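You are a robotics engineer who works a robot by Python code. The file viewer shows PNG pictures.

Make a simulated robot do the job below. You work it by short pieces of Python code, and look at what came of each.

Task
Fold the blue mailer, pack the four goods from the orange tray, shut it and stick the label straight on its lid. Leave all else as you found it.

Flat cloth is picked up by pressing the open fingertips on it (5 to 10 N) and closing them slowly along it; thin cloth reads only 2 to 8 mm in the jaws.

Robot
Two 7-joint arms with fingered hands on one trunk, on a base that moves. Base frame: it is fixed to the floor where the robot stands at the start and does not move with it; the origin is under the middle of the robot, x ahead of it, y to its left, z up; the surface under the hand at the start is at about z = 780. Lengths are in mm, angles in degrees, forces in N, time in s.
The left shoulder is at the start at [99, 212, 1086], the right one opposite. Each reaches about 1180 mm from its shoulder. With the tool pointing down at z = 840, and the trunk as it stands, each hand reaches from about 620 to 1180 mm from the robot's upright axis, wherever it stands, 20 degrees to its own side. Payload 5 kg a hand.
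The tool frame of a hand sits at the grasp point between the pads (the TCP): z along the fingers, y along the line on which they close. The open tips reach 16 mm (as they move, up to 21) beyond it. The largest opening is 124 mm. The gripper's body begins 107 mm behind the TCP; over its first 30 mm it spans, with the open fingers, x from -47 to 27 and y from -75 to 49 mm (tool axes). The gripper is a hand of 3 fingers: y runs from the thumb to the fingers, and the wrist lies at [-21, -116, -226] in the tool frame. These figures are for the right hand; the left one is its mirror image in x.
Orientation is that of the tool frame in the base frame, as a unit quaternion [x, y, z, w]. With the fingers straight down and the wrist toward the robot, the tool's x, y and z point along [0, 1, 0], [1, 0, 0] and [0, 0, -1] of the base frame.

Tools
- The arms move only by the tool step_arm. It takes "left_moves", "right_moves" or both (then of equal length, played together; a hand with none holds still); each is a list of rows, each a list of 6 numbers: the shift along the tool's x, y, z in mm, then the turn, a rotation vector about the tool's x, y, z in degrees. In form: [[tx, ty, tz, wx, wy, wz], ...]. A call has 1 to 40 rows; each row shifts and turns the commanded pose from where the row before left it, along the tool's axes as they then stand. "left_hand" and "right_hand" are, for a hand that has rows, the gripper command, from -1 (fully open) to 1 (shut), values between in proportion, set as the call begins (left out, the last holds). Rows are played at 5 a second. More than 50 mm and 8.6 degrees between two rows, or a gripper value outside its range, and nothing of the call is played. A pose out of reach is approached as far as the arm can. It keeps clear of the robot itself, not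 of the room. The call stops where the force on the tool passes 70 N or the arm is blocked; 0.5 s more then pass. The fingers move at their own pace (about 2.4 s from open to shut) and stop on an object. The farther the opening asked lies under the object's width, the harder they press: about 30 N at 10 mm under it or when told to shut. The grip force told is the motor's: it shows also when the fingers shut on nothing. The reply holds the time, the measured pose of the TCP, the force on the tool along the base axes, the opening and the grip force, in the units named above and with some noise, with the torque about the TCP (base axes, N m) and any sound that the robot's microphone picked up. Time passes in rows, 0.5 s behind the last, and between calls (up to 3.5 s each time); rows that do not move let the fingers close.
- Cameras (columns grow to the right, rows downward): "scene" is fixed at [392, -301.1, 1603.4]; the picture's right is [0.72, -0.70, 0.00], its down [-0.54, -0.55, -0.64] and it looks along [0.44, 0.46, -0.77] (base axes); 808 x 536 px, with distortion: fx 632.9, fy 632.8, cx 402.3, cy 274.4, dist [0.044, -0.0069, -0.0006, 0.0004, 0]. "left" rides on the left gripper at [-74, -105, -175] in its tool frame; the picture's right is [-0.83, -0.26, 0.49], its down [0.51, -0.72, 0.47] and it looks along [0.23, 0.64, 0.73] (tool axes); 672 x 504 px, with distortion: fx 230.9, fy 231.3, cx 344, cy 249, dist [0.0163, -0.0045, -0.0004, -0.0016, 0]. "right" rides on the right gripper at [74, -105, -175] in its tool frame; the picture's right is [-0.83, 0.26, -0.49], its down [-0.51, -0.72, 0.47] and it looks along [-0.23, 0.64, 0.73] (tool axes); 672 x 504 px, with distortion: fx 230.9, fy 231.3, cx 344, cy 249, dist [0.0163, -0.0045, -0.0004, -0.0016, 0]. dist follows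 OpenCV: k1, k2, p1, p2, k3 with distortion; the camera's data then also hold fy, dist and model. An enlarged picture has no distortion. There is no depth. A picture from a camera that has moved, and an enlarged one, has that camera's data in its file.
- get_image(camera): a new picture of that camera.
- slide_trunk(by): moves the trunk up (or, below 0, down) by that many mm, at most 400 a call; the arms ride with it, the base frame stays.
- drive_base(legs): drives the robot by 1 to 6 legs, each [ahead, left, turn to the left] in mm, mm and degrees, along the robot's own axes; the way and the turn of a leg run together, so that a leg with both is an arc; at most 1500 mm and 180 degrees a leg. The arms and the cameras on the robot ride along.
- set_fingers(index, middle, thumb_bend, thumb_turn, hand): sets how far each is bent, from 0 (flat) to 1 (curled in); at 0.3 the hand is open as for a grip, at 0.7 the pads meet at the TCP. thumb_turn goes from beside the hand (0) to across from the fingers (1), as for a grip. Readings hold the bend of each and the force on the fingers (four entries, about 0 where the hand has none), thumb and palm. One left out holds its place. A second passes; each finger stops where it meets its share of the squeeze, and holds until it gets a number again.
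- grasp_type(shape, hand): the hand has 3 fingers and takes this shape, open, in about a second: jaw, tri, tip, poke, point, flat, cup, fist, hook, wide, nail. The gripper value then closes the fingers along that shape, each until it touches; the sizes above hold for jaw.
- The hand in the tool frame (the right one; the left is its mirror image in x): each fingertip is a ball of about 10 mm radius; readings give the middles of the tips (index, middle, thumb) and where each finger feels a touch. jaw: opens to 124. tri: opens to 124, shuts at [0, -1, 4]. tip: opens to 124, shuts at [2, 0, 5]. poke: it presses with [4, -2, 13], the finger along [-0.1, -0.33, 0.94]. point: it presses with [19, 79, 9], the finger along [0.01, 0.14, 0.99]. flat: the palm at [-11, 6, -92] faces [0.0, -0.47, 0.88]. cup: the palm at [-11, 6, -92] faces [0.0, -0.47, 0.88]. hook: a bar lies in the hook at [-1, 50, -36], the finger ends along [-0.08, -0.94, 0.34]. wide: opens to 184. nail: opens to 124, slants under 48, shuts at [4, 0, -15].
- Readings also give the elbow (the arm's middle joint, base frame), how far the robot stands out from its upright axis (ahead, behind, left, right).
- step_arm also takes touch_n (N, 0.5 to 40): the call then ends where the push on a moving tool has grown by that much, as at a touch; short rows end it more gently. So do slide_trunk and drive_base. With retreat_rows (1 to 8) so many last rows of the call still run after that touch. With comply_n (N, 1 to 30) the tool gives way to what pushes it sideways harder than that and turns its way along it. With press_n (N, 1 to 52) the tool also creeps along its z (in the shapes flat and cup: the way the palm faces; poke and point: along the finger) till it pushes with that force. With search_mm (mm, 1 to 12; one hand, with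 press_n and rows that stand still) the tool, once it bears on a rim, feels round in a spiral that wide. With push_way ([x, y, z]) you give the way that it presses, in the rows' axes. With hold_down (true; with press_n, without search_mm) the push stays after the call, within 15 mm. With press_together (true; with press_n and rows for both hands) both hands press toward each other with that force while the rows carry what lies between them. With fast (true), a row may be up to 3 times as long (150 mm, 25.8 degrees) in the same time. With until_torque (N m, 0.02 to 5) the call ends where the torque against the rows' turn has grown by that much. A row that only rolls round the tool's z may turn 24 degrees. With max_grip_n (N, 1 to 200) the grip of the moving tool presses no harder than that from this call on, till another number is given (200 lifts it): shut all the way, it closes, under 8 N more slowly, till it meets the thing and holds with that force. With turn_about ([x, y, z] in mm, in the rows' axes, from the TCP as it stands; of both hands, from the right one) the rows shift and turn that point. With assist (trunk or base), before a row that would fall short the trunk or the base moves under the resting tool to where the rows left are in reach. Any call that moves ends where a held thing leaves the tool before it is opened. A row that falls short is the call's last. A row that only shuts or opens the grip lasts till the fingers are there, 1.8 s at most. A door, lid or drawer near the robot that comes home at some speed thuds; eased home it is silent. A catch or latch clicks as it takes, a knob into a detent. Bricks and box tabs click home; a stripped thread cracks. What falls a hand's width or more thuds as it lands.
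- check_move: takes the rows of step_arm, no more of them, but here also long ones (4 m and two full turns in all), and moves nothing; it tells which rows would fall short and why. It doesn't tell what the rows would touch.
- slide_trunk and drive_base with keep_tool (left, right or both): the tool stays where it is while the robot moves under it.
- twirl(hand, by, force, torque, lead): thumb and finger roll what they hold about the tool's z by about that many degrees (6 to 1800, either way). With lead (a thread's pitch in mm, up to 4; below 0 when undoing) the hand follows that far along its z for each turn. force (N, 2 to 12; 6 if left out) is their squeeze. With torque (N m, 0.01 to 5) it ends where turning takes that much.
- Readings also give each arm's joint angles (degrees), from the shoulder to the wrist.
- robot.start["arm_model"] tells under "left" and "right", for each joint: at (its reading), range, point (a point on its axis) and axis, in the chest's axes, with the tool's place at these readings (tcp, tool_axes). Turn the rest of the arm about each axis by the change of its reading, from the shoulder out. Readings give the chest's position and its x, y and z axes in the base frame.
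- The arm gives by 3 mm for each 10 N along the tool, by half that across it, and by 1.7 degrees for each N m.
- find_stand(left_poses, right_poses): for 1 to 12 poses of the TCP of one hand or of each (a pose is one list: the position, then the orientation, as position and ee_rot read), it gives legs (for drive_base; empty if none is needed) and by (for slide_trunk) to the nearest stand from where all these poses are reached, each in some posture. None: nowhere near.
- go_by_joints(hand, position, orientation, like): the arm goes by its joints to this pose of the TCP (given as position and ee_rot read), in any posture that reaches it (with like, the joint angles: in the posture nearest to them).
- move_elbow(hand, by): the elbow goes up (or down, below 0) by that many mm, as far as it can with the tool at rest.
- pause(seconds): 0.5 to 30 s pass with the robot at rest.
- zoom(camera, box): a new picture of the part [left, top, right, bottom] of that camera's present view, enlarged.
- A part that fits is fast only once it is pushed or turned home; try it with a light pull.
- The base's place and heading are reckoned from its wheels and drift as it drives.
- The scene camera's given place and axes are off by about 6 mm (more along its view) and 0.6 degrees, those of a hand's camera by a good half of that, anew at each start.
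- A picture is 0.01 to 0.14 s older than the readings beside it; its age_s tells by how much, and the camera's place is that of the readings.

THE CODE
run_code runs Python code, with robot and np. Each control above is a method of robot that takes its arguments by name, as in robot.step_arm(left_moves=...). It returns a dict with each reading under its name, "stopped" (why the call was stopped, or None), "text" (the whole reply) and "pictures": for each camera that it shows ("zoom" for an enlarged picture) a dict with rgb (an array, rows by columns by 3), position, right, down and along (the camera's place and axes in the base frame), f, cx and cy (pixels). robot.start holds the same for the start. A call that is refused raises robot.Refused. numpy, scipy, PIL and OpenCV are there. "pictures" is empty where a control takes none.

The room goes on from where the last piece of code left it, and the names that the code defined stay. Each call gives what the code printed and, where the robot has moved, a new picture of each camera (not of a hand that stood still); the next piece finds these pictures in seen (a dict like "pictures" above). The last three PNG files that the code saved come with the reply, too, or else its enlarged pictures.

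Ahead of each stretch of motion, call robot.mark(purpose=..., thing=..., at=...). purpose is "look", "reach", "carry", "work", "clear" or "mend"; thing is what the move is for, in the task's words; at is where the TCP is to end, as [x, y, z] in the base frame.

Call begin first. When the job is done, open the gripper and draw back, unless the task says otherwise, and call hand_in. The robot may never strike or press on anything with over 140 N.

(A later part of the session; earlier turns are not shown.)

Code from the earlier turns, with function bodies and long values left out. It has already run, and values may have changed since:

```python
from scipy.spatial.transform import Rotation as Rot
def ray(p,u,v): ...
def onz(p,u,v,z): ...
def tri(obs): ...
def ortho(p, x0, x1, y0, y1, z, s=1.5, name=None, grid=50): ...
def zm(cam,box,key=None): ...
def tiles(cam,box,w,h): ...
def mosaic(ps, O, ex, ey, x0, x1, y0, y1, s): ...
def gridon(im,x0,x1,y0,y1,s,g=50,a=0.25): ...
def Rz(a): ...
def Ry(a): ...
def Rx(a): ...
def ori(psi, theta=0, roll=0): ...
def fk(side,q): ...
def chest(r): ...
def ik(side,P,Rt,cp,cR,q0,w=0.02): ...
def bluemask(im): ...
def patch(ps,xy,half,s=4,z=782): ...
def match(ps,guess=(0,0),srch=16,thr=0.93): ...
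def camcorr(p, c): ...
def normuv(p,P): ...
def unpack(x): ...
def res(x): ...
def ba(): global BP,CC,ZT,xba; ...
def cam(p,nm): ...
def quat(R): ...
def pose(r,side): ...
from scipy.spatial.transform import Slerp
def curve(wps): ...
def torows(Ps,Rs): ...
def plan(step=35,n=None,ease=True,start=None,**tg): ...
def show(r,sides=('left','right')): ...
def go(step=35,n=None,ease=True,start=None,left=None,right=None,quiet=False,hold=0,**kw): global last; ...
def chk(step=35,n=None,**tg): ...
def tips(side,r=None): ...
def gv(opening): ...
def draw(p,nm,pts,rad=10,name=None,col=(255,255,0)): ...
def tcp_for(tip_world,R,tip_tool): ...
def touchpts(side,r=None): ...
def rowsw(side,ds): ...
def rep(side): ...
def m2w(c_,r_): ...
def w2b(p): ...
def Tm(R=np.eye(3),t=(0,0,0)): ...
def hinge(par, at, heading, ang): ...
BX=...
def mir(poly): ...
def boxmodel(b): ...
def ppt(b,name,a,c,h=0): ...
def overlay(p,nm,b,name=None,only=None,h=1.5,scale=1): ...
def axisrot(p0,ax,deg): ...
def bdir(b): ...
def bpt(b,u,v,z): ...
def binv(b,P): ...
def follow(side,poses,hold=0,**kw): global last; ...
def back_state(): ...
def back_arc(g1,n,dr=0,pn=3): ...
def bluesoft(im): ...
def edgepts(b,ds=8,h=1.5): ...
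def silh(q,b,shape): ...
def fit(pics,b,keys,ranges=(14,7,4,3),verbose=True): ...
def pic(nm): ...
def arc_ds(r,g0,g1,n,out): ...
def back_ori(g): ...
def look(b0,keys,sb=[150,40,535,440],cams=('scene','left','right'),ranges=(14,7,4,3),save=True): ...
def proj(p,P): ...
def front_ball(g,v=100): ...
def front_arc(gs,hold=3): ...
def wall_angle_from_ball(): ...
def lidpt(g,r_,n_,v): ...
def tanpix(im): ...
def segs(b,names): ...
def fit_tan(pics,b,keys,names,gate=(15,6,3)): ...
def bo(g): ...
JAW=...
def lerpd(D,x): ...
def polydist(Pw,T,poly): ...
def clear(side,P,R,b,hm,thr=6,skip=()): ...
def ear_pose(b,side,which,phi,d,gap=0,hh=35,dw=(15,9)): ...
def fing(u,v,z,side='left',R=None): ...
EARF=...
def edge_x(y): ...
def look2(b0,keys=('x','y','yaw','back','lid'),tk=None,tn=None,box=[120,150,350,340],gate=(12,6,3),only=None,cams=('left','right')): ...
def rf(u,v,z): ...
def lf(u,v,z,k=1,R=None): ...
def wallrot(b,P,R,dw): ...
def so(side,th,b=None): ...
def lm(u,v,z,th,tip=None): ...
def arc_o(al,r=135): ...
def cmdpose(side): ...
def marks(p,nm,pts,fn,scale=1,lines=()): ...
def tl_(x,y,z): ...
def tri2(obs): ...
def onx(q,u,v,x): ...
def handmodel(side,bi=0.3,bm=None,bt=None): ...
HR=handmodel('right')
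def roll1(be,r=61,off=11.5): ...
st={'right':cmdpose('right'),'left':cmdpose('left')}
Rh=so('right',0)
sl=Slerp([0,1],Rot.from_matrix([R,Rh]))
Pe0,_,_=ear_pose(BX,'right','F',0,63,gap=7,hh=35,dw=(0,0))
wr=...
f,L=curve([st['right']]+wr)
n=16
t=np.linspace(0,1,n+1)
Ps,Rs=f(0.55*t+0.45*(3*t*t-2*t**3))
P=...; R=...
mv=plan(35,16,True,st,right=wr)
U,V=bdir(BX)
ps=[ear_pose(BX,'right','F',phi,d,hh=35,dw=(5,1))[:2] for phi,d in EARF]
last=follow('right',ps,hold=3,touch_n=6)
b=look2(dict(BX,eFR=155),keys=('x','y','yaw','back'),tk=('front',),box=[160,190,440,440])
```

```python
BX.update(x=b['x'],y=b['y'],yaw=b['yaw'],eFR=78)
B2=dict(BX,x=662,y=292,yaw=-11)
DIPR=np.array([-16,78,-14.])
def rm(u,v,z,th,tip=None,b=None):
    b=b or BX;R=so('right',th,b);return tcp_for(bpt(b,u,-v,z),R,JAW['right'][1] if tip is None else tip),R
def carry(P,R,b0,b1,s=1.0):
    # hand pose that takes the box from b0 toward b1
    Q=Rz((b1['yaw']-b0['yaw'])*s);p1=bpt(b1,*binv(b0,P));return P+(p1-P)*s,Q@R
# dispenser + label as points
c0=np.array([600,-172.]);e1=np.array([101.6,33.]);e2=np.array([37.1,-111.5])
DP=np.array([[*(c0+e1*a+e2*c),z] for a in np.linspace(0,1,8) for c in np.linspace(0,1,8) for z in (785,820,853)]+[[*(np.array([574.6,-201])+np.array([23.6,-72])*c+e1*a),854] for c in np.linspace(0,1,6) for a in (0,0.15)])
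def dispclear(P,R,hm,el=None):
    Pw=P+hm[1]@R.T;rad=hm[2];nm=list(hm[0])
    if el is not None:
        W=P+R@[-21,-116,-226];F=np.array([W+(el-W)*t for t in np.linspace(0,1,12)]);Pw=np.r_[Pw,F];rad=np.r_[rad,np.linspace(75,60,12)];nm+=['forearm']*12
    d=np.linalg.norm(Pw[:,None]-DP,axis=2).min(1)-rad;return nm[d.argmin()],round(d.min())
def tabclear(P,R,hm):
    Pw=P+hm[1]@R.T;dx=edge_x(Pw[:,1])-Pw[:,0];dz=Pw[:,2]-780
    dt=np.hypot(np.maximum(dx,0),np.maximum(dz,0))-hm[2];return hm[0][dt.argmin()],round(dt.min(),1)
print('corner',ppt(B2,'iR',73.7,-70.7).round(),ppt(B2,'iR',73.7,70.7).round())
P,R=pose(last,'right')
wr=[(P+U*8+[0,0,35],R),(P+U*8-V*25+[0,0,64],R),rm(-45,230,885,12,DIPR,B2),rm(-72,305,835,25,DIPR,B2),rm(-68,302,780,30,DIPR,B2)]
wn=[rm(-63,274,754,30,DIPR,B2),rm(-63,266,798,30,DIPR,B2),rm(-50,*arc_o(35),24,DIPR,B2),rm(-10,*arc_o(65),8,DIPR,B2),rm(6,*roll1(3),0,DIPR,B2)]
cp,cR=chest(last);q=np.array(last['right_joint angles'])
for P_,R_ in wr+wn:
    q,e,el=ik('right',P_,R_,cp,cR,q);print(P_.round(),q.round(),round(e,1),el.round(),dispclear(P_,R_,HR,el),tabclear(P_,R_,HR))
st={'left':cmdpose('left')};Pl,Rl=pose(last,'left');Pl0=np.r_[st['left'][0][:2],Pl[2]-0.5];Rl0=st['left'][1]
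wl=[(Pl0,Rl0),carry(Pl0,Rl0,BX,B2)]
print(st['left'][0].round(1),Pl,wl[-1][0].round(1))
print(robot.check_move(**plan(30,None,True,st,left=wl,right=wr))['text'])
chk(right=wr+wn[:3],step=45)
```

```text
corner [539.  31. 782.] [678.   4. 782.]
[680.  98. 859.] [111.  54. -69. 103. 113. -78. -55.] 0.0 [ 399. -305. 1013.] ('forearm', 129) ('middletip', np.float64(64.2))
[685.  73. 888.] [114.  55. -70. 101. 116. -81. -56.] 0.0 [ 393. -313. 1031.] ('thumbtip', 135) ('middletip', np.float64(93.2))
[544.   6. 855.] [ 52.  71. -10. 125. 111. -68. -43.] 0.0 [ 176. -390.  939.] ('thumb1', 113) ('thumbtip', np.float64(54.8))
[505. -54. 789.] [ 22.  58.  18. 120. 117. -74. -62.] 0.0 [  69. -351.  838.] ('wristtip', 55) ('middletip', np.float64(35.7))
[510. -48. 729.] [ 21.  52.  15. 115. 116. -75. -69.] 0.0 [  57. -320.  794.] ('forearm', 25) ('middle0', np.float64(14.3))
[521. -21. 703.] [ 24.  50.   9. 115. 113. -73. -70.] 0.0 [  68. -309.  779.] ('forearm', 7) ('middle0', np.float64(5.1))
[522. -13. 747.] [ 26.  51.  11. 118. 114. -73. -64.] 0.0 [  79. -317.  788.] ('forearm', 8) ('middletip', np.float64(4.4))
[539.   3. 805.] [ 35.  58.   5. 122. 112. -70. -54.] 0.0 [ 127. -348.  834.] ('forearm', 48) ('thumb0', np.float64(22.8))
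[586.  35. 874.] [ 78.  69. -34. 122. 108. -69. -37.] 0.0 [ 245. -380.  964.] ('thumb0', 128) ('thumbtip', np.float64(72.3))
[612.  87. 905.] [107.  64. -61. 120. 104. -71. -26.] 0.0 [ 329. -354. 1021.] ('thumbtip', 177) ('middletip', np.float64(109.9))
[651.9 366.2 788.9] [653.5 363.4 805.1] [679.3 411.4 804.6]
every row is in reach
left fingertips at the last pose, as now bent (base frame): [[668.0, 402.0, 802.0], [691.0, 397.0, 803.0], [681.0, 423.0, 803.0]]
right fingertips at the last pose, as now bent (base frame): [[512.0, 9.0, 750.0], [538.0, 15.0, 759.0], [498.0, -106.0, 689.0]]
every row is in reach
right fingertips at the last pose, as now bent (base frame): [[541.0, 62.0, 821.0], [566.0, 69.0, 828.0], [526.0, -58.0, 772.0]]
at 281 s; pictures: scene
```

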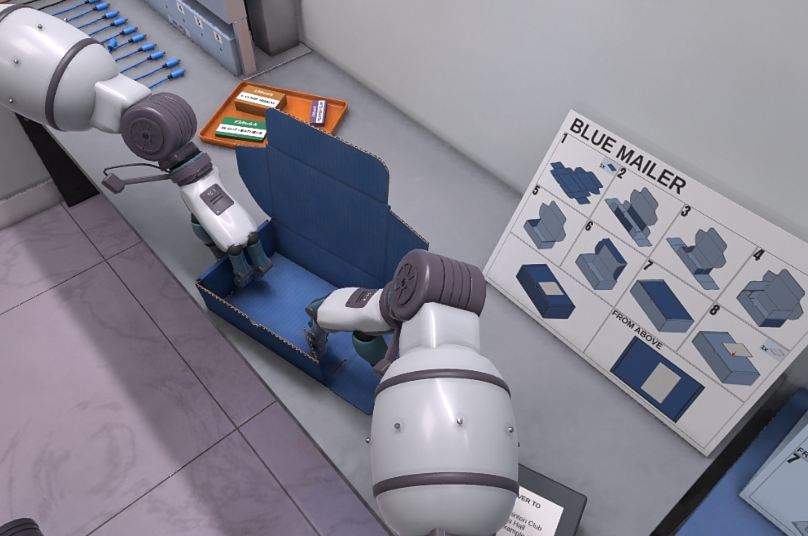

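```python
B2=dict(BX,x=680,y=292,yaw=-15)
P,R=pose(last,'right')
wr=[(P+U*8+[0,0,35],R),(P+U*8-V*25+[0,0,64],R),rm(-45,230,888,12,DIPR,B2),rm(-72,305,838,25,DIPR,B2),rm(-68,304,784,30,DIPR,B2)]
wn=[rm(-63,274,754,30,DIPR,B2),rm(-63,266,798,30,DIPR,B2),rm(-50,*arc_o(35),24,DIPR,B2)]
q=np.array(last['right_joint angles'])
for P_,R_ in wr+wn:
    q,e,el=ik('right',P_,R_,cp,cR,q);print(P_.round(),q.round(),round(e,1),el.round(),dispclear(P_,R_,HR,el),tabclear(P_,R_,HR))
wl=[(Pl0,Rl0),carry(Pl0,Rl0,BX,B2)]
mv=plan(27,None,True,st,left=wl,right=wr);t=robot.check_move(**mv)['text'];print(len(mv['left_moves']),t)
if 'every row is in reach' in t:
    robot.mark(purpose='carry',thing='blue mailer: turn it so the right side panel overhangs the edge',at=wl[-1][0].round().tolist())
    last=robot.step_arm(**mv);show(last)
    b=look2(dict(B2),keys=('x','y','yaw','back'),tk=('eFR','eBR'),box=[160,190,440,460]);print(b)
    print([binv(b,t).round(1) for t in tips('right')])
```

```text
[680.  98. 859.] [111.  54. -69. 103. 113. -78. -55.] 0.0 [ 399. -305. 1013.] ('forearm', 129) ('middletip', np.float64(64.2))
[685.  73. 888.] [114.  55. -70. 101. 116. -81. -56.] 0.0 [ 393. -313. 1031.] ('thumbtip', 135) ('middletip', np.float64(93.2))
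[543.  15. 858.] [ 51.  71.  -9. 127. 108. -66. -38.] 0.0 [ 171. -391.  940.] ('thumb1', 125) ('thumbtip', np.float64(60.7))
[499. -42. 792.] [ 19.  56.  21. 124. 114. -71. -57.] 0.0 [  54. -344.  829.] ('wristtip', 72) ('middletip', np.float64(39.2))
[505. -38. 733.] [ 19.  50.  17. 119. 113. -72. -66.] 0.0 [  39. -310.  785.] ('forearm', 41) ('middletip', np.float64(16.8))
[517. -11. 703.] [ 22.  48.  11. 118. 110. -70. -66.] 0.0 [  52. -299.  769.] ('forearm', 21) ('middle0', np.float64(5.1))
[519.  -3. 747.] [ 23.  50.  13. 121. 111. -69. -61.] 0.0 [  65. -309.  779.] ('forearm', 21) ('middletip', np.float64(3.6))
[537.  13. 805.] [ 33.  57.   7. 125. 109. -67. -49.] 0.0 [ 117. -345.  828.] ('forearm', 56) ('thumb0', np.float64(29.7))
15 every row is in reach
left fingertips at the last pose, as now bent (base frame): [[693.0, 401.0, 802.0], [716.0, 394.0, 803.0], [708.0, 421.0, 803.0]]
right fingertips at the last pose, as now bent (base frame): [[510.0, 18.0, 754.0], [536.0, 22.0, 763.0], [488.0, -95.0, 693.0]]
t 284.8 stopped: None
left [708.1 408.2 805.3] y [-0.29, -0.96, 0.0] z [-0.0, -0.0, -1.0] F [0.4, -0.4, 1.1] open 10.3 ff [18.6, 7.3, 0.1, 0.1, 25.4, 0.0] q [-42.0, 134.0, 68.0, 97.0, 133.0, -60.0, -74.0]
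    tips [[695.8, 398.9, 801.3], [718.6, 392.2, 803.8], [709.9, 419.6, 803.0]] bend [0.69, 0.7, 0.67, 1.0]
right [505.8 -36.  729.7] y [0.22, 0.84, 0.5] z [0.13, 0.49, -0.86] F [-0.1, -0.5, -0.4] open 119.1 ff [0.0, 0.0, 0.0, 0.1, 0.0, 0.0] q [78.0, 92.0, -72.0, 119.0, 161.0, -40.0, -105.0]
    tips [[514.1, 27.8, 762.1], [537.8, 22.2, 761.7], [490.4, -94.6, 691.1]] bend [0.3, 0.3, 0.33, 0.97]
  > left joints allow a turn about the tool's z of: [60.0, -50.0]
  > right joints allow a turn about the tool's z of: [50.0, -140.0]
{'x': '682.5±0.1', 'y': '291.2±0.2', 'yaw': '-14.3±0.0', 'back': '84.7±0.1'} n 882 med 1.0
tan {'eFR': 79.3, 'eBR': 86.0} [111, 5, 0] 0.36
{'x': 682.5056913945917, 'y': 291.19198274781616, 'yaw': -14.297875765670492, 'front': 85.5, 'back': 84.72145601123646, 'lid': 0, 'tuck': 0, 'dL': 2, 'dR': 0, 'eFL': 90, 'eFR': 79.25901374747873, 'eBL': 90, 'eBR': 86.04534531161586, 'oL': 90, 'oR': 0, 'r1L': 90, 'r2L': 90, 'r1R': 0, 'r2R': 0}
[array([ -98.2, -296.9,  762.1]), array([ -73.8, -296.4,  761.7]), array([ -90.9, -421.3,  691.1])]
at 285 s; pictures: scene, right, left, a.png, b.png, c.png
```

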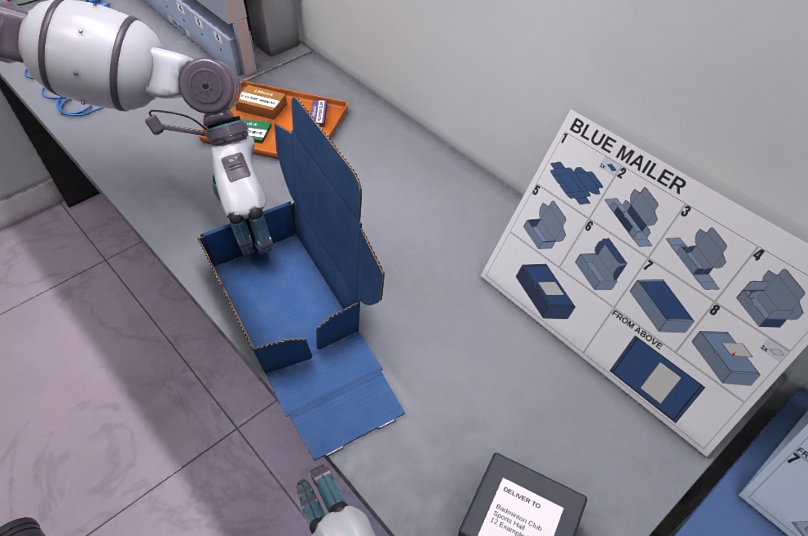

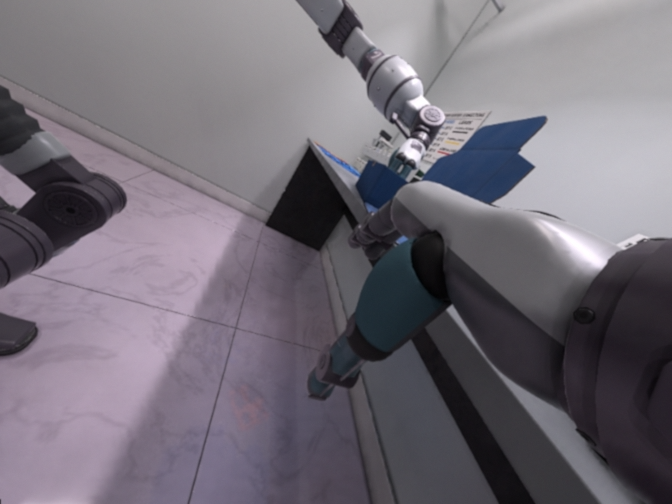

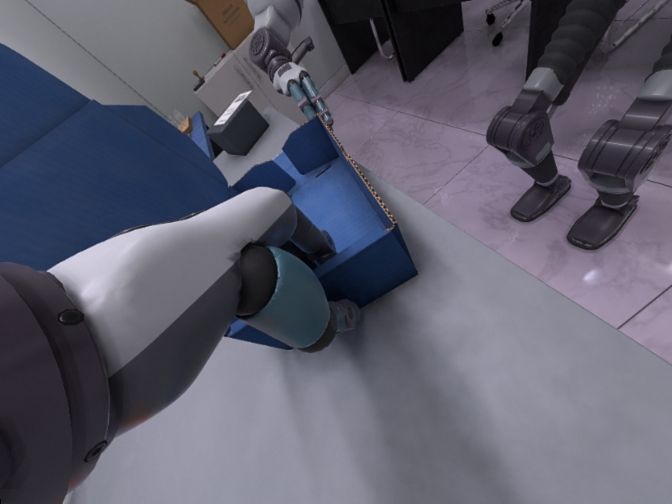

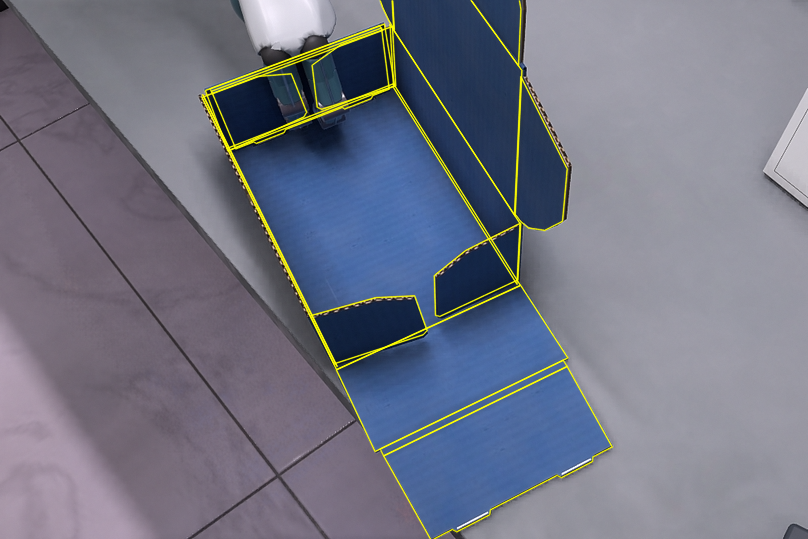

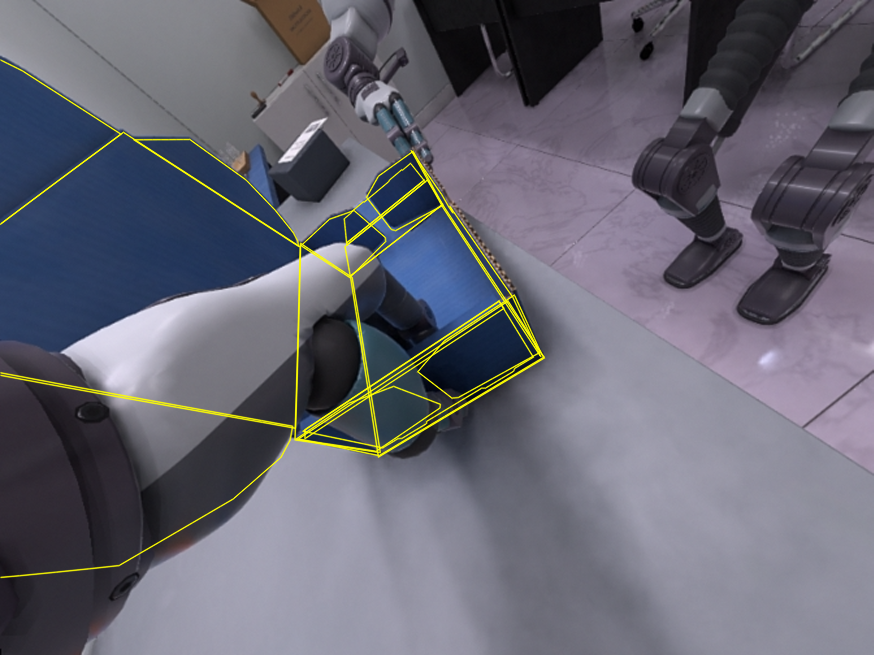

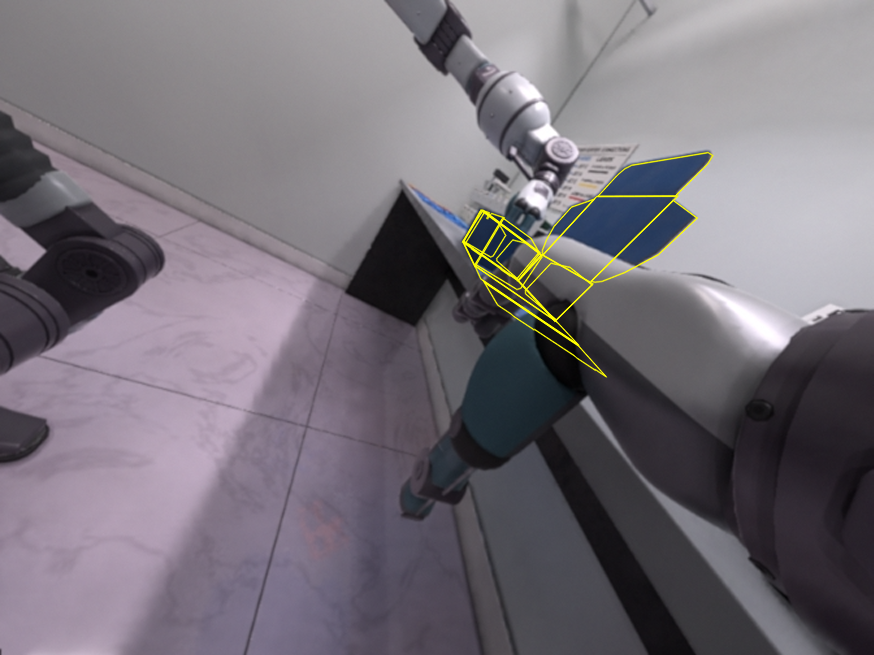

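```python
BX.update(x=b['x'],y=b['y'],yaw=b['yaw'],back=84.5,eFR=79,eBR=85);U,V=bdir(BX)
robot.mark(purpose='work',thing='blue mailer: hold the base down',at=(pose(last,'left')[0]-V*12-[0,0,9]).round().tolist())
last=robot.step_arm(left_moves=rowsw('left',[[0,0,0]]*3+[-V*2+[0,0,-0.5]]*6+[[0,0,0]]*2),left_hand=-1);show(last,('left',))
last=robot.step_arm(left_moves=[[0]*6]*6,press_n=22,hold_down=True);rep('left')
b=look2(dict(BX),keys=('x','y','yaw','back'),box=[160,190,440,460]);print(b)
E=[(edge_x(y),y,780) for y in range(-200,400,10)]
marks(zm('scene',[270,410,380,500]),'scene',E+list(tips('right')),'a.png')
marks(zm('right',[290,170,440,370]),'right',E+list(tips('right')),'b.png')
```

```text
t 292.6 stopped: None
left [701.4 398.7 801.9] y [-0.29, -0.96, 0.0] z [0.0, -0.0, -1.0] F [0.9, 0.0, 0.6] open 116.7 ff [0.0, 0.0, 0.0, 0.0, 0.0, 0.1] q [-42.0, 134.0, 68.0, 98.0, 133.0, -59.0, -73.0]
    tips [[672.5, 332.8, 798.3], [695.9, 325.2, 797.0], [722.3, 468.2, 800.1]] bend [0.3, 0.3, 0.34, 0.97]
  > left joints allow a turn about the tool's z of: [60.0, -50.0]
t 294.2 stopped: None
left [703.2 397.7 795.2] y [-0.29, -0.96, 0.04] z [-0.0, -0.04, -1.0] F [0.6, 5.3, 21.2] open 115.7 ff [0.0, 20.6, 0.0, 0.1, 0.7, 0.0] q [-44.0, 134.0, 69.0, 97.0, 134.0, -58.0, -75.0]
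    tips [[674.5, 331.6, 794.4], [696.7, 325.0, 793.5], [723.9, 467.1, 790.4]] bend [0.3, 0.31, 0.34, 0.97]
  > left joints allow a turn about the tool's z of: [60.0, -50.0]
touch tool [None, [10.0, 74.2, 15.3], [0.2, -73.2, 11.7]] world [[691.2, 323.2, 783.1], [724.7, 467.1, 780.5]] mean [0.52, 3.15, 14.14] tips [[-8.3, 71.5, 3.6], [14.9, 71.3, 4.8], [-0.4, -72.6, 1.8]]
{'x': '682.9±0.1', 'y': '292.0±0.2', 'yaw': '-14.4±0.0', 'back': '84.7±0.0'} n 897 med 0.78
{'x': 682.9228308833642, 'y': 292.02461167780706, 'yaw': -14.362913341746582, 'front': 85.5, 'back': 84.7103982697493, 'lid': 0, 'tuck': 0, 'dL': 2, 'dR': 0, 'eFL': 90, 'eFR': 79, 'eBL': 90, 'eBR': 85, 'oL': 90, 'oR': 0, 'r1L': 90, 'r2L': 90, 'r1R': 0, 'r2R': 0}
at 297 s; pictures: scene, left, c.png, a.png, b.png
```

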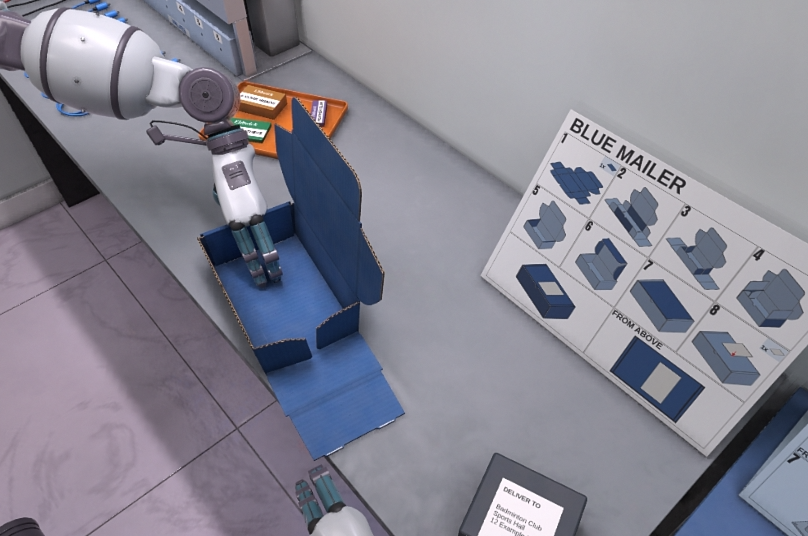

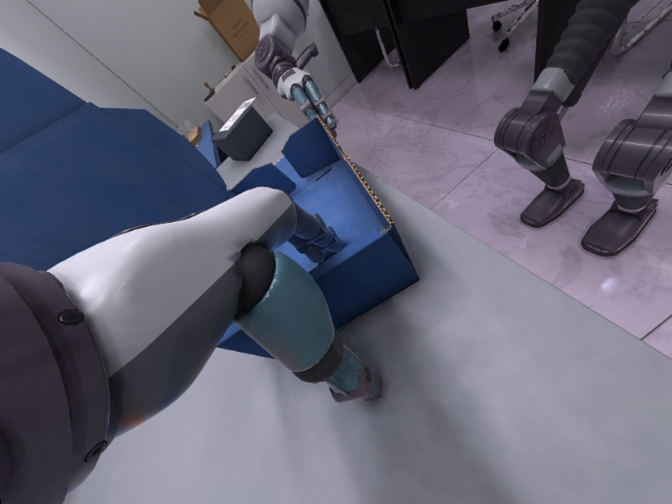

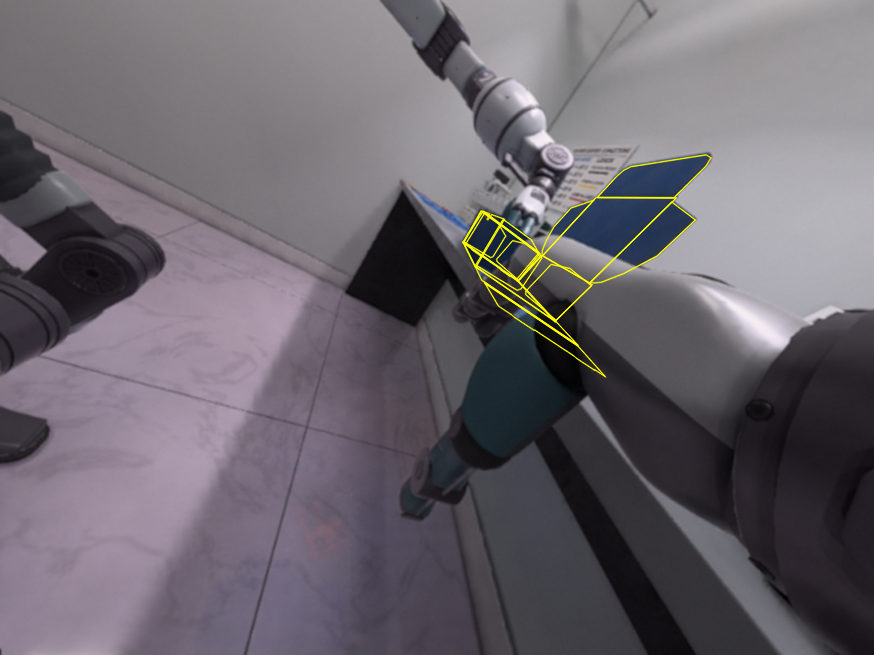

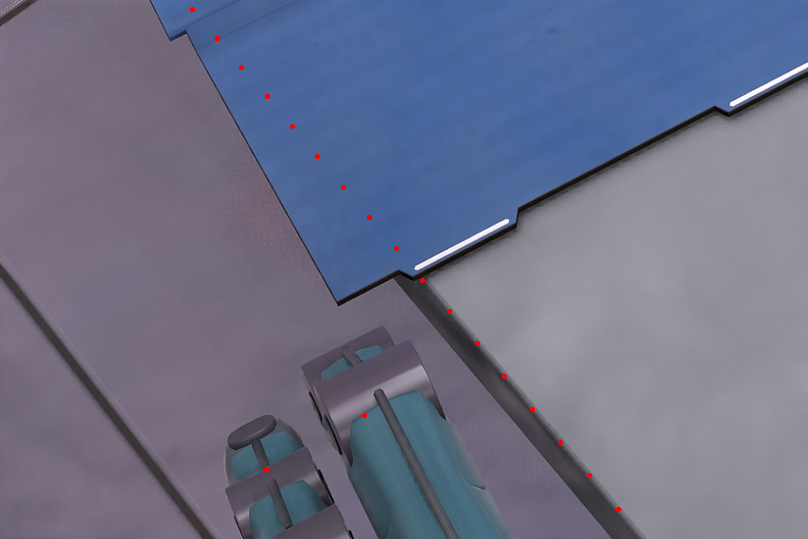

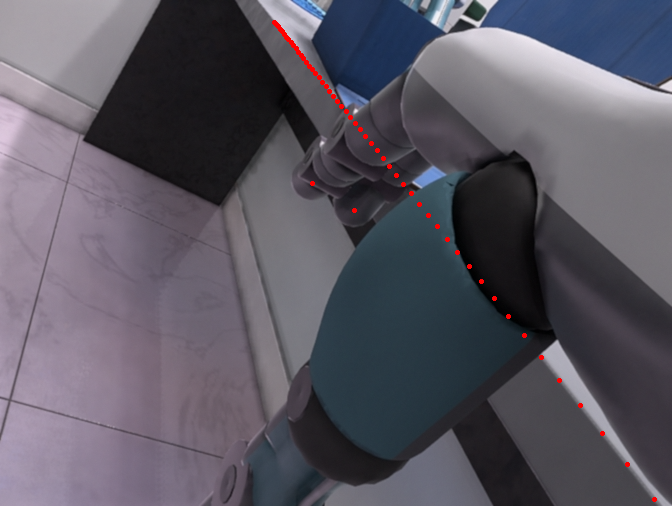

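```python
BX.update(x=b['x'],y=b['y'],yaw=b['yaw']);U,V=bdir(BX)
wB=[rm(-71,294,766,30,DIPR),rm(-69,285,755,30,DIPR),rm(-67.5,275,751,30,DIPR),rm(-67.5,272,772,30,DIPR),rm(-68,267,798,30,DIPR),rm(-67,*arc_o(20,138),29,DIPR),rm(-54,*arc_o(35),24,DIPR)]
f,L=curve([pose(last,'right')]+wB);Ps,Rs=f(np.linspace(0,1,20))
for P,R in zip(Ps,Rs): print(binv(BX,P+R@DIPR).round(),tabclear(P,R,HR),clear('right',P,R,BX,HR,thr=3).get('iR'),dispclear(P,R,HR,np.array(last['right_elbow'])))
t=robot.check_move(**plan(10,right=wB))['text'];print(t)
```

```text
[ -74. -302.  781.] ('middle0', np.float64(16.3)) None ('forearm', 39)
[ -73. -299.  774.] ('middle0', np.float64(13.9)) None ('forearm', 34)
[ -71. -295.  767.] ('middle0', np.float64(11.7)) None ('forearm', 30)
[ -70. -290.  760.] ('middle0', np.float64(9.6)) None ('forearm', 27)
[ -69. -285.  755.] ('middle0', np.float64(7.4)) None ('forearm', 23)
[ -68. -276.  751.] ('middle0', np.float64(4.3)) ('middle1', 0.7) ('forearm', 19)
[ -67. -274.  754.] ('middle0', np.float64(3.7)) ('middle1', -2.5) ('forearm', 17)
[ -67. -273.  763.] ('middle0', np.float64(3.5)) ('middle1', -8.3) ('forearm', 15)
[ -68. -272.  773.] ('middle0', np.float64(3.3)) ('middle1', -11.2) ('forearm', 15)
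[ -68. -271.  781.] ('middle0', np.float64(3.2)) ('middle0', -11.0) ('forearm', 15)
[ -68. -269.  789.] ('middletip', np.float64(3.3)) ('middle0', -5.0) ('forearm', 17)
[ -68. -267.  797.] ('middletip', np.float64(3.1)) ('middletip', -7.1) ('forearm', 18)
[ -68. -264.  804.] ('middletip', np.float64(3.3)) ('middletip', -8.6) ('forearm', 20)
[ -68. -261.  811.] ('middletip', np.float64(6.2)) ('middletip', -1.5) ('forearm', 22)
[ -67. -257.  818.] ('middletip', np.float64(11.0)) None ('forearm', 25)
[ -66. -254.  825.] ('middletip', np.float64(16.0)) None ('forearm', 30)
[ -64. -251.  831.] ('middletip', np.float64(21.5)) None ('forearm', 35)
[ -61. -247.  837.] ('middletip', np.float64(27.3)) None ('forearm', 41)
[ -58. -244.  843.] ('thumb0', np.float64(30.5)) None ('forearm', 47)
[ -54. -241.  850.] ('thumb0', np.float64(26.8)) None ('forearm', 54)
every row is in reach
right fingertips at the last pose, as now bent (base frame): [[547.0, 79.0, 831.0], [571.0, 75.0, 831.0], [522.0, -50.0, 775.0]]
at 299 s; pictures: scene
```

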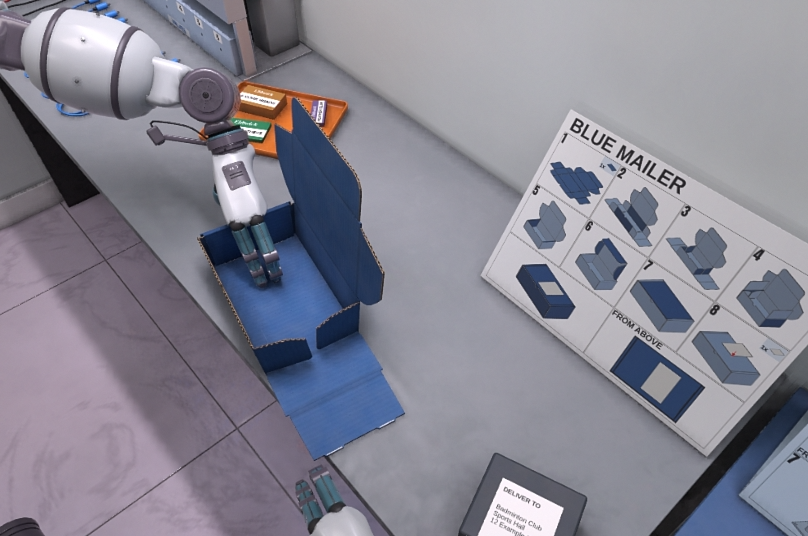

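```python
wB=[rm(-70,294,766,30,DIPR),rm(-68,285,755,30,DIPR),rm(-66.5,275,751,30,DIPR),rm(-66.5,272,772,30,DIPR),rm(-67,267,798,30,DIPR),rm(-66,*arc_o(20,138),29,DIPR),rm(-54,*arc_o(35),24,DIPR)]
robot.mark(purpose='work',thing='blue mailer: raise the right side wall',at=wB[-1][0].round().tolist())
go(right=wB,step=9,touch_n=9,quiet=True);rep('right')
b=look2(dict(BX,oR=30,r1R=8,r2R=7),keys=('x','y','yaw','oR'),box=[190,220,440,480]);print(b)
```

```text
t 305.3 stopped: None
right [538.8  13.4 806.1] y [0.23, 0.88, 0.41] z [0.1, 0.4, -0.91] F [-1.5, -1.2, 0.2] open 122.3 ff [0.0, 1.7, 0.0, 0.0, 0.0, 0.0] q [84.0, 88.0, -64.0, 124.0, 139.0, -39.0, -73.0]
    tips [[547.3, 80.1, 831.9], [570.1, 73.7, 831.5], [523.0, -48.9, 773.9]] bend [0.3, 0.3, 0.3, 0.97]
  > right joints allow a turn about the tool's z of: [30.0, -160.0]
touch tool [None, [-19.1, 90.1, -48.3], None] world [[572.8, 68.9, 887.2]] mean None tips [[8.4, 71.4, 4.0], [-15.3, 70.8, 4.1], [-0.2, -71.8, 2.9]]
{'x': '682.8±0.1', 'y': '289.5±0.2', 'yaw': '-14.1±0.0', 'oR': '35.3±0.1'} n 831 med 1.25
{'x': 682.7575240069384, 'y': 289.511377742423, 'yaw': -14.078255507581423, 'front': 85.5, 'back': 84.5, 'lid': 0, 'tuck': 0, 'dL': 2, 'dR': 0, 'eFL': 90, 'eFR': 79, 'eBL': 90, 'eBR': 85, 'oL': 90, 'oR': 35.31781911064549, 'r1L': 90, 'r2L': 90, 'r1R': 8, 'r2R': 7}
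at 305 s; pictures: scene, right, a.png, b.png, c.png
```

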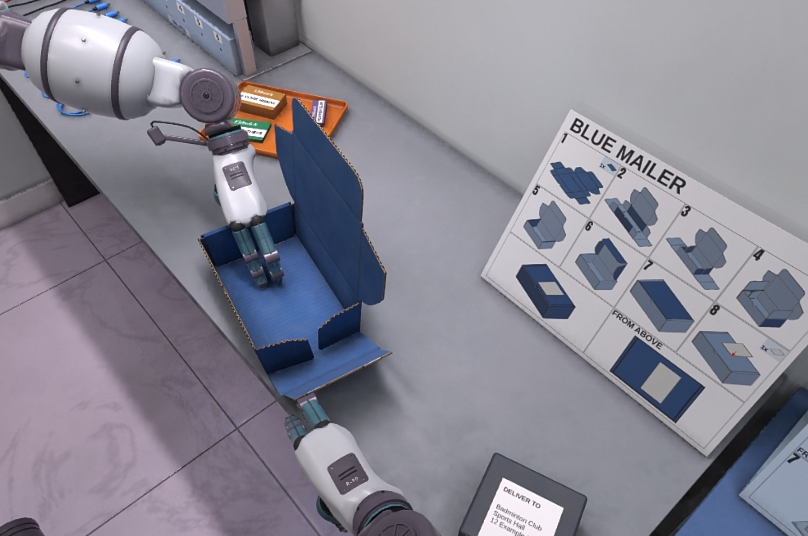

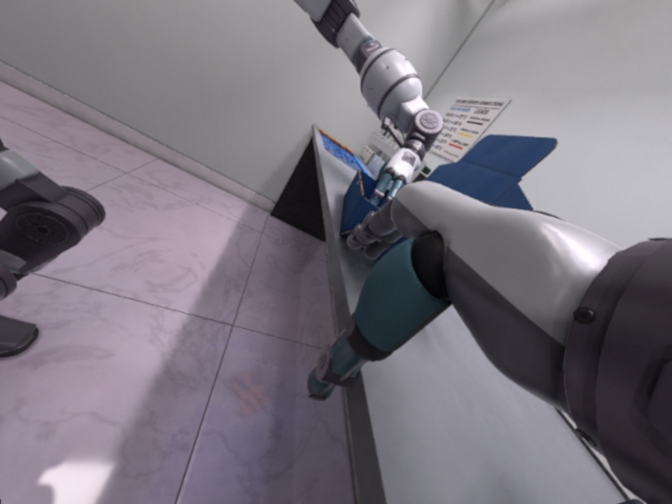

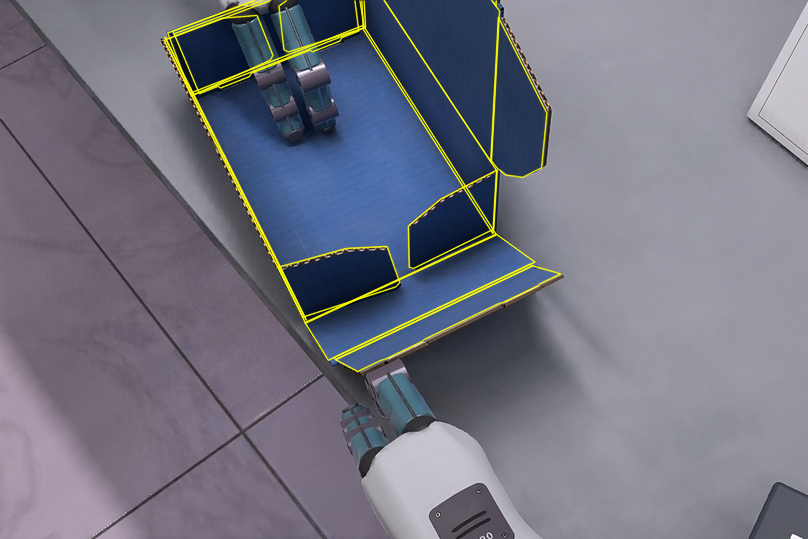

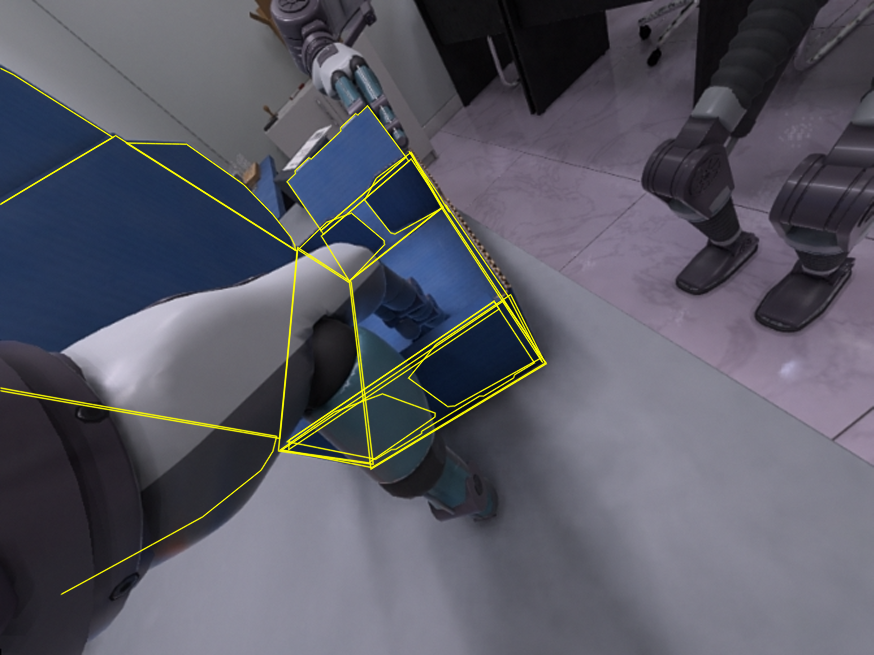

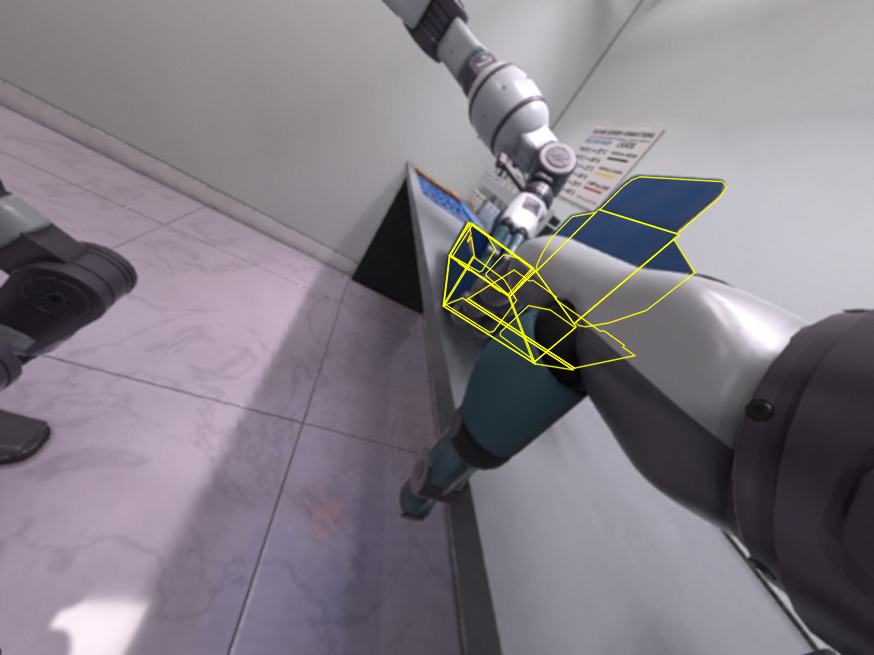

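```python
BX.update(x=683,y=291,yaw=-14.15);U,V=bdir(BX)
wC=[rm(-32,*arc_o(50),16,DIPR),rm(-10,*arc_o(65),8,DIPR),rm(5,*arc_o(80),2,DIPR),rm(8,*roll1(3,61,12.5),0,DIPR),rm(8,*roll1(20,63,12.5),0,DIPR),rm(10,*roll1(38,56),0)]
t=robot.check_move(**plan(14,right=wC))['text'];print(t)
assert 'every row is in reach' in t
robot.mark(purpose='work',thing='blue mailer: right side wall up, inner wall over',at=wC[-1][0].round().tolist())
go(right=wC,step=14,quiet=True);rep('right')
b=look2(dict(BX,oR=90,r1R=25,r2R=13,eFR=90,eBR=90),keys=('x','y','yaw','back'),box=[190,190,420,420]);print(b)
```

```text
every row is in reach
right fingertips at the last pose, as now bent (base frame): [[645.0, 198.0, 909.0], [669.0, 194.0, 908.0], [618.0, 57.0, 912.0]]
t 311.0 stopped: None
right [634.4 126.  912.6] y [0.25, 0.97, 0.0] z [0.0, -0.0, -1.0] F [-1.0, -3.5, 1.1] open 122.2 ff [1.6, 0.8, 0.0, 0.0, 0.0, 0.1] q [113.0, 59.0, -66.0, 118.0, 101.0, -69.0, -19.0]
    tips [[643.2, 195.5, 909.2], [666.7, 192.8, 907.2], [616.9, 56.4, 909.7]] bend [0.31, 0.3, 0.3, 0.97]
  > right joints allow a turn about the tool's z of: [170.0, -170.0]
touch tool [[14.0, 79.5, 11.1], [-14.8, 78.6, 10.7], None] world [[640.4, 206.5, 901.5], [668.1, 198.5, 901.9]] mean None tips [[8.6, 69.5, 3.4], [-14.8, 72.7, 5.4], [-0.2, -71.8, 2.9]]
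{'x': '683.1±0.1', 'y': '289.9±0.2', 'yaw': '-14.1±0.1', 'back': '84.6±0.1'} n 713 med 1.19
{'x': 683.1271617072728, 'y': 289.8718635982011, 'yaw': -14.061294022816666, 'front': 85.5, 'back': 84.61693744750144, 'lid': 0, 'tuck': 0, 'dL': 2, 'dR': 0, 'eFL': 90, 'eFR': 90, 'eBL': 90, 'eBR': 90, 'oL': 90, 'oR': 90, 'r1L': 90, 'r2L': 90, 'r1R': 25, 'r2R': 13}
at 311 s; pictures: scene, right, left, a.png, b.png, c.png
```

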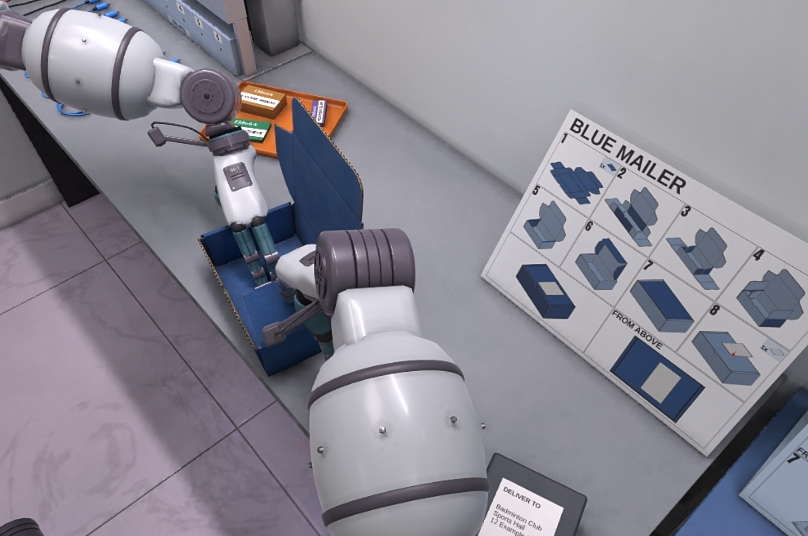

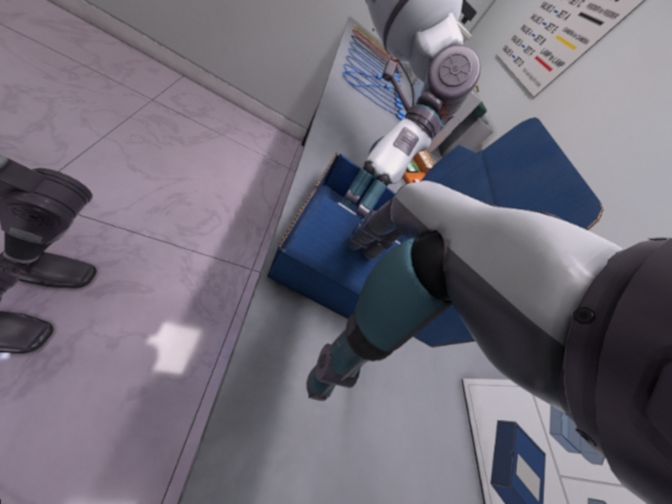

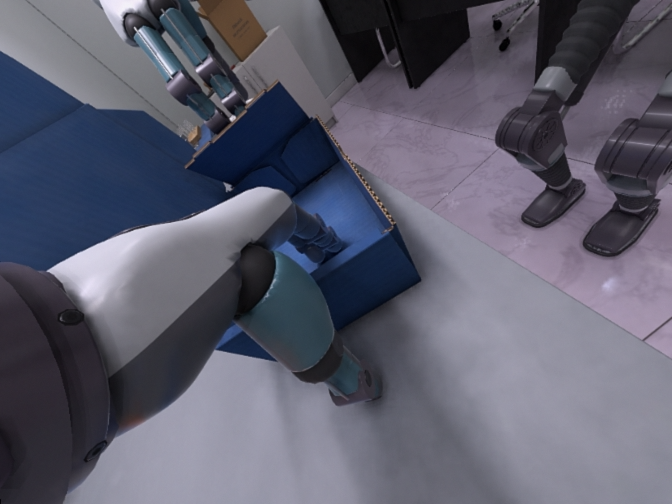

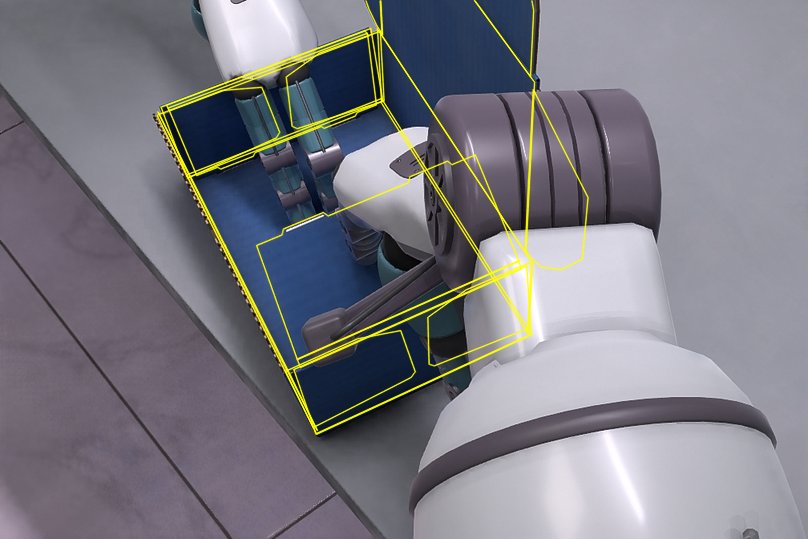

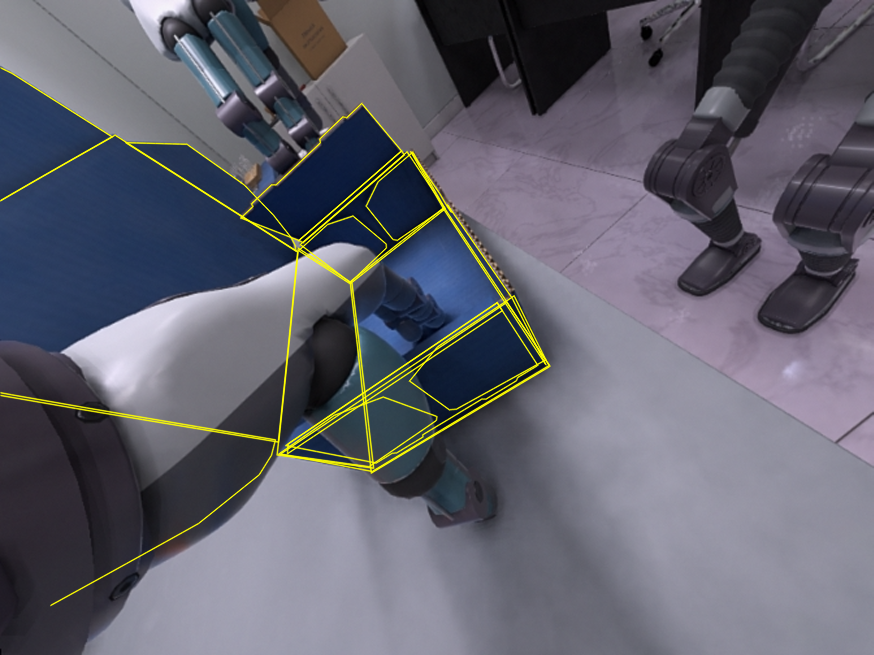

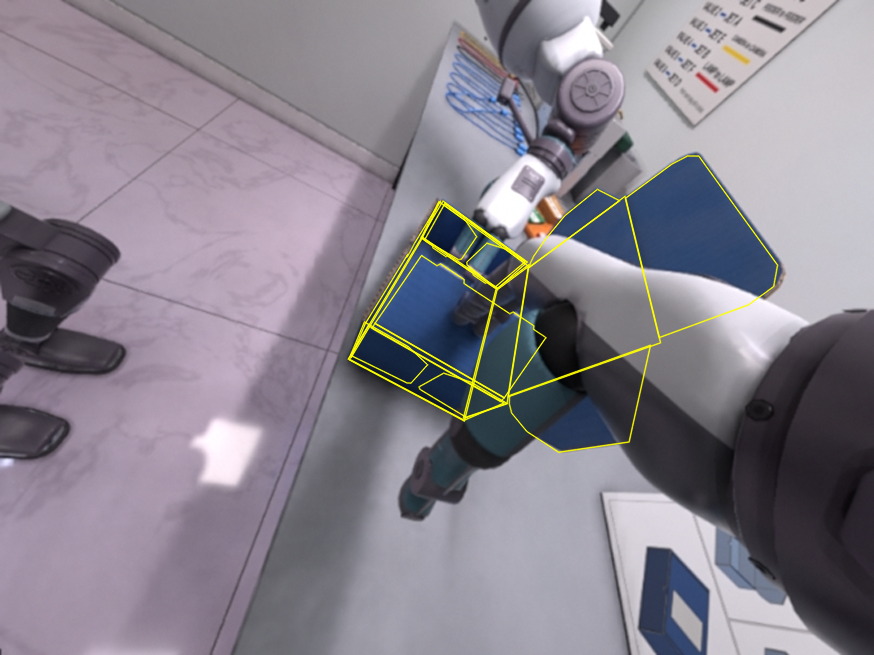

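```python
BX.update(x=683,y=290.5,yaw=-14.1);U,V=bdir(BX)
R=so('right',0);ps=[]
for i,be in enumerate((44,51,59,67,75,82,88)):
    y=max(37.7,71-5.2*(i+1));v,z=roll1(be,56+(64-56)*(i+1)/7)
    ps.append((tcp_for(bpt(BX,12,-v,z),R,[-16,y,5]),R))
robot.mark(purpose='work',thing='blue mailer: right inner wall over and down',at=(ps[-1][0]-[0,0,58]).round().tolist())
last=follow('right',ps,right_hand=gv(58));print([binv(BX,t).round(1) for t in tips('right')],last['right_contact_force'],last['stopped'])
dv=-98.3-binv(BX,pose(last,'right')[0])[1];print(dv)
ds=[V*dv+[0,0,-4]]+[[0,0,-5]]*7+[[0,0,-2]]
last=robot.step_arm(right_moves=rowsw('right',ds),touch_n=9);rep('right')
print([binv(BX,t).round(1) for t in tips('right')])
b=look2(dict(BX,oR=90,r1R=80,r2R=45,eFR=90,eBR=90),keys=('x','y','yaw'),box=[190,220,400,400])
```

```text
[array([-11.7, -61.2, 874.5]), array([ 11.1, -59.1, 873.7]), array([  -3.7, -133.8,  875.5])] [0.2, -0.4, 2.3] None
-1.3059613560603935
t 315.3 stopped: None
right [654.3 194.6 835.7] y [0.24, 0.97, -0.0] z [-0.0, -0.0, -1.0] F [1.1, 0.4, 2.1] open 57.9 ff [0.0, 1.6, 0.1, 0.0, 0.1, 0.0] q [109.0, 51.0, -72.0, 116.0, 92.0, -63.0, -15.0]
    tips [[654.6, 233.9, 830.7], [679.4, 228.4, 830.3], [644.3, 155.8, 832.0]] bend [0.51, 0.5, 0.52, 1.0]
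  > right joints allow a turn about the tool's z of: [160.0, -170.0]
touch tool [None, [-19.8, 37.9, 16.3], None] world [[682.7, 226.5, 819.2]] mean None tips [[9.3, 38.2, 4.9], [-16.1, 38.9, 5.2], [0.2, -40.0, 3.9]]
[array([-13.8, -61.8, 830.7]), array([ 11.6, -61.1, 830.3]), array([  -4.7, -140. ,  832. ])]
{'x': '683.3±0.1', 'y': '290.9±0.2', 'yaw': '-14.2±0.1'} n 632 med 1.46
at 315 s; pictures: scene, right, a.png, b.png, c.png
```

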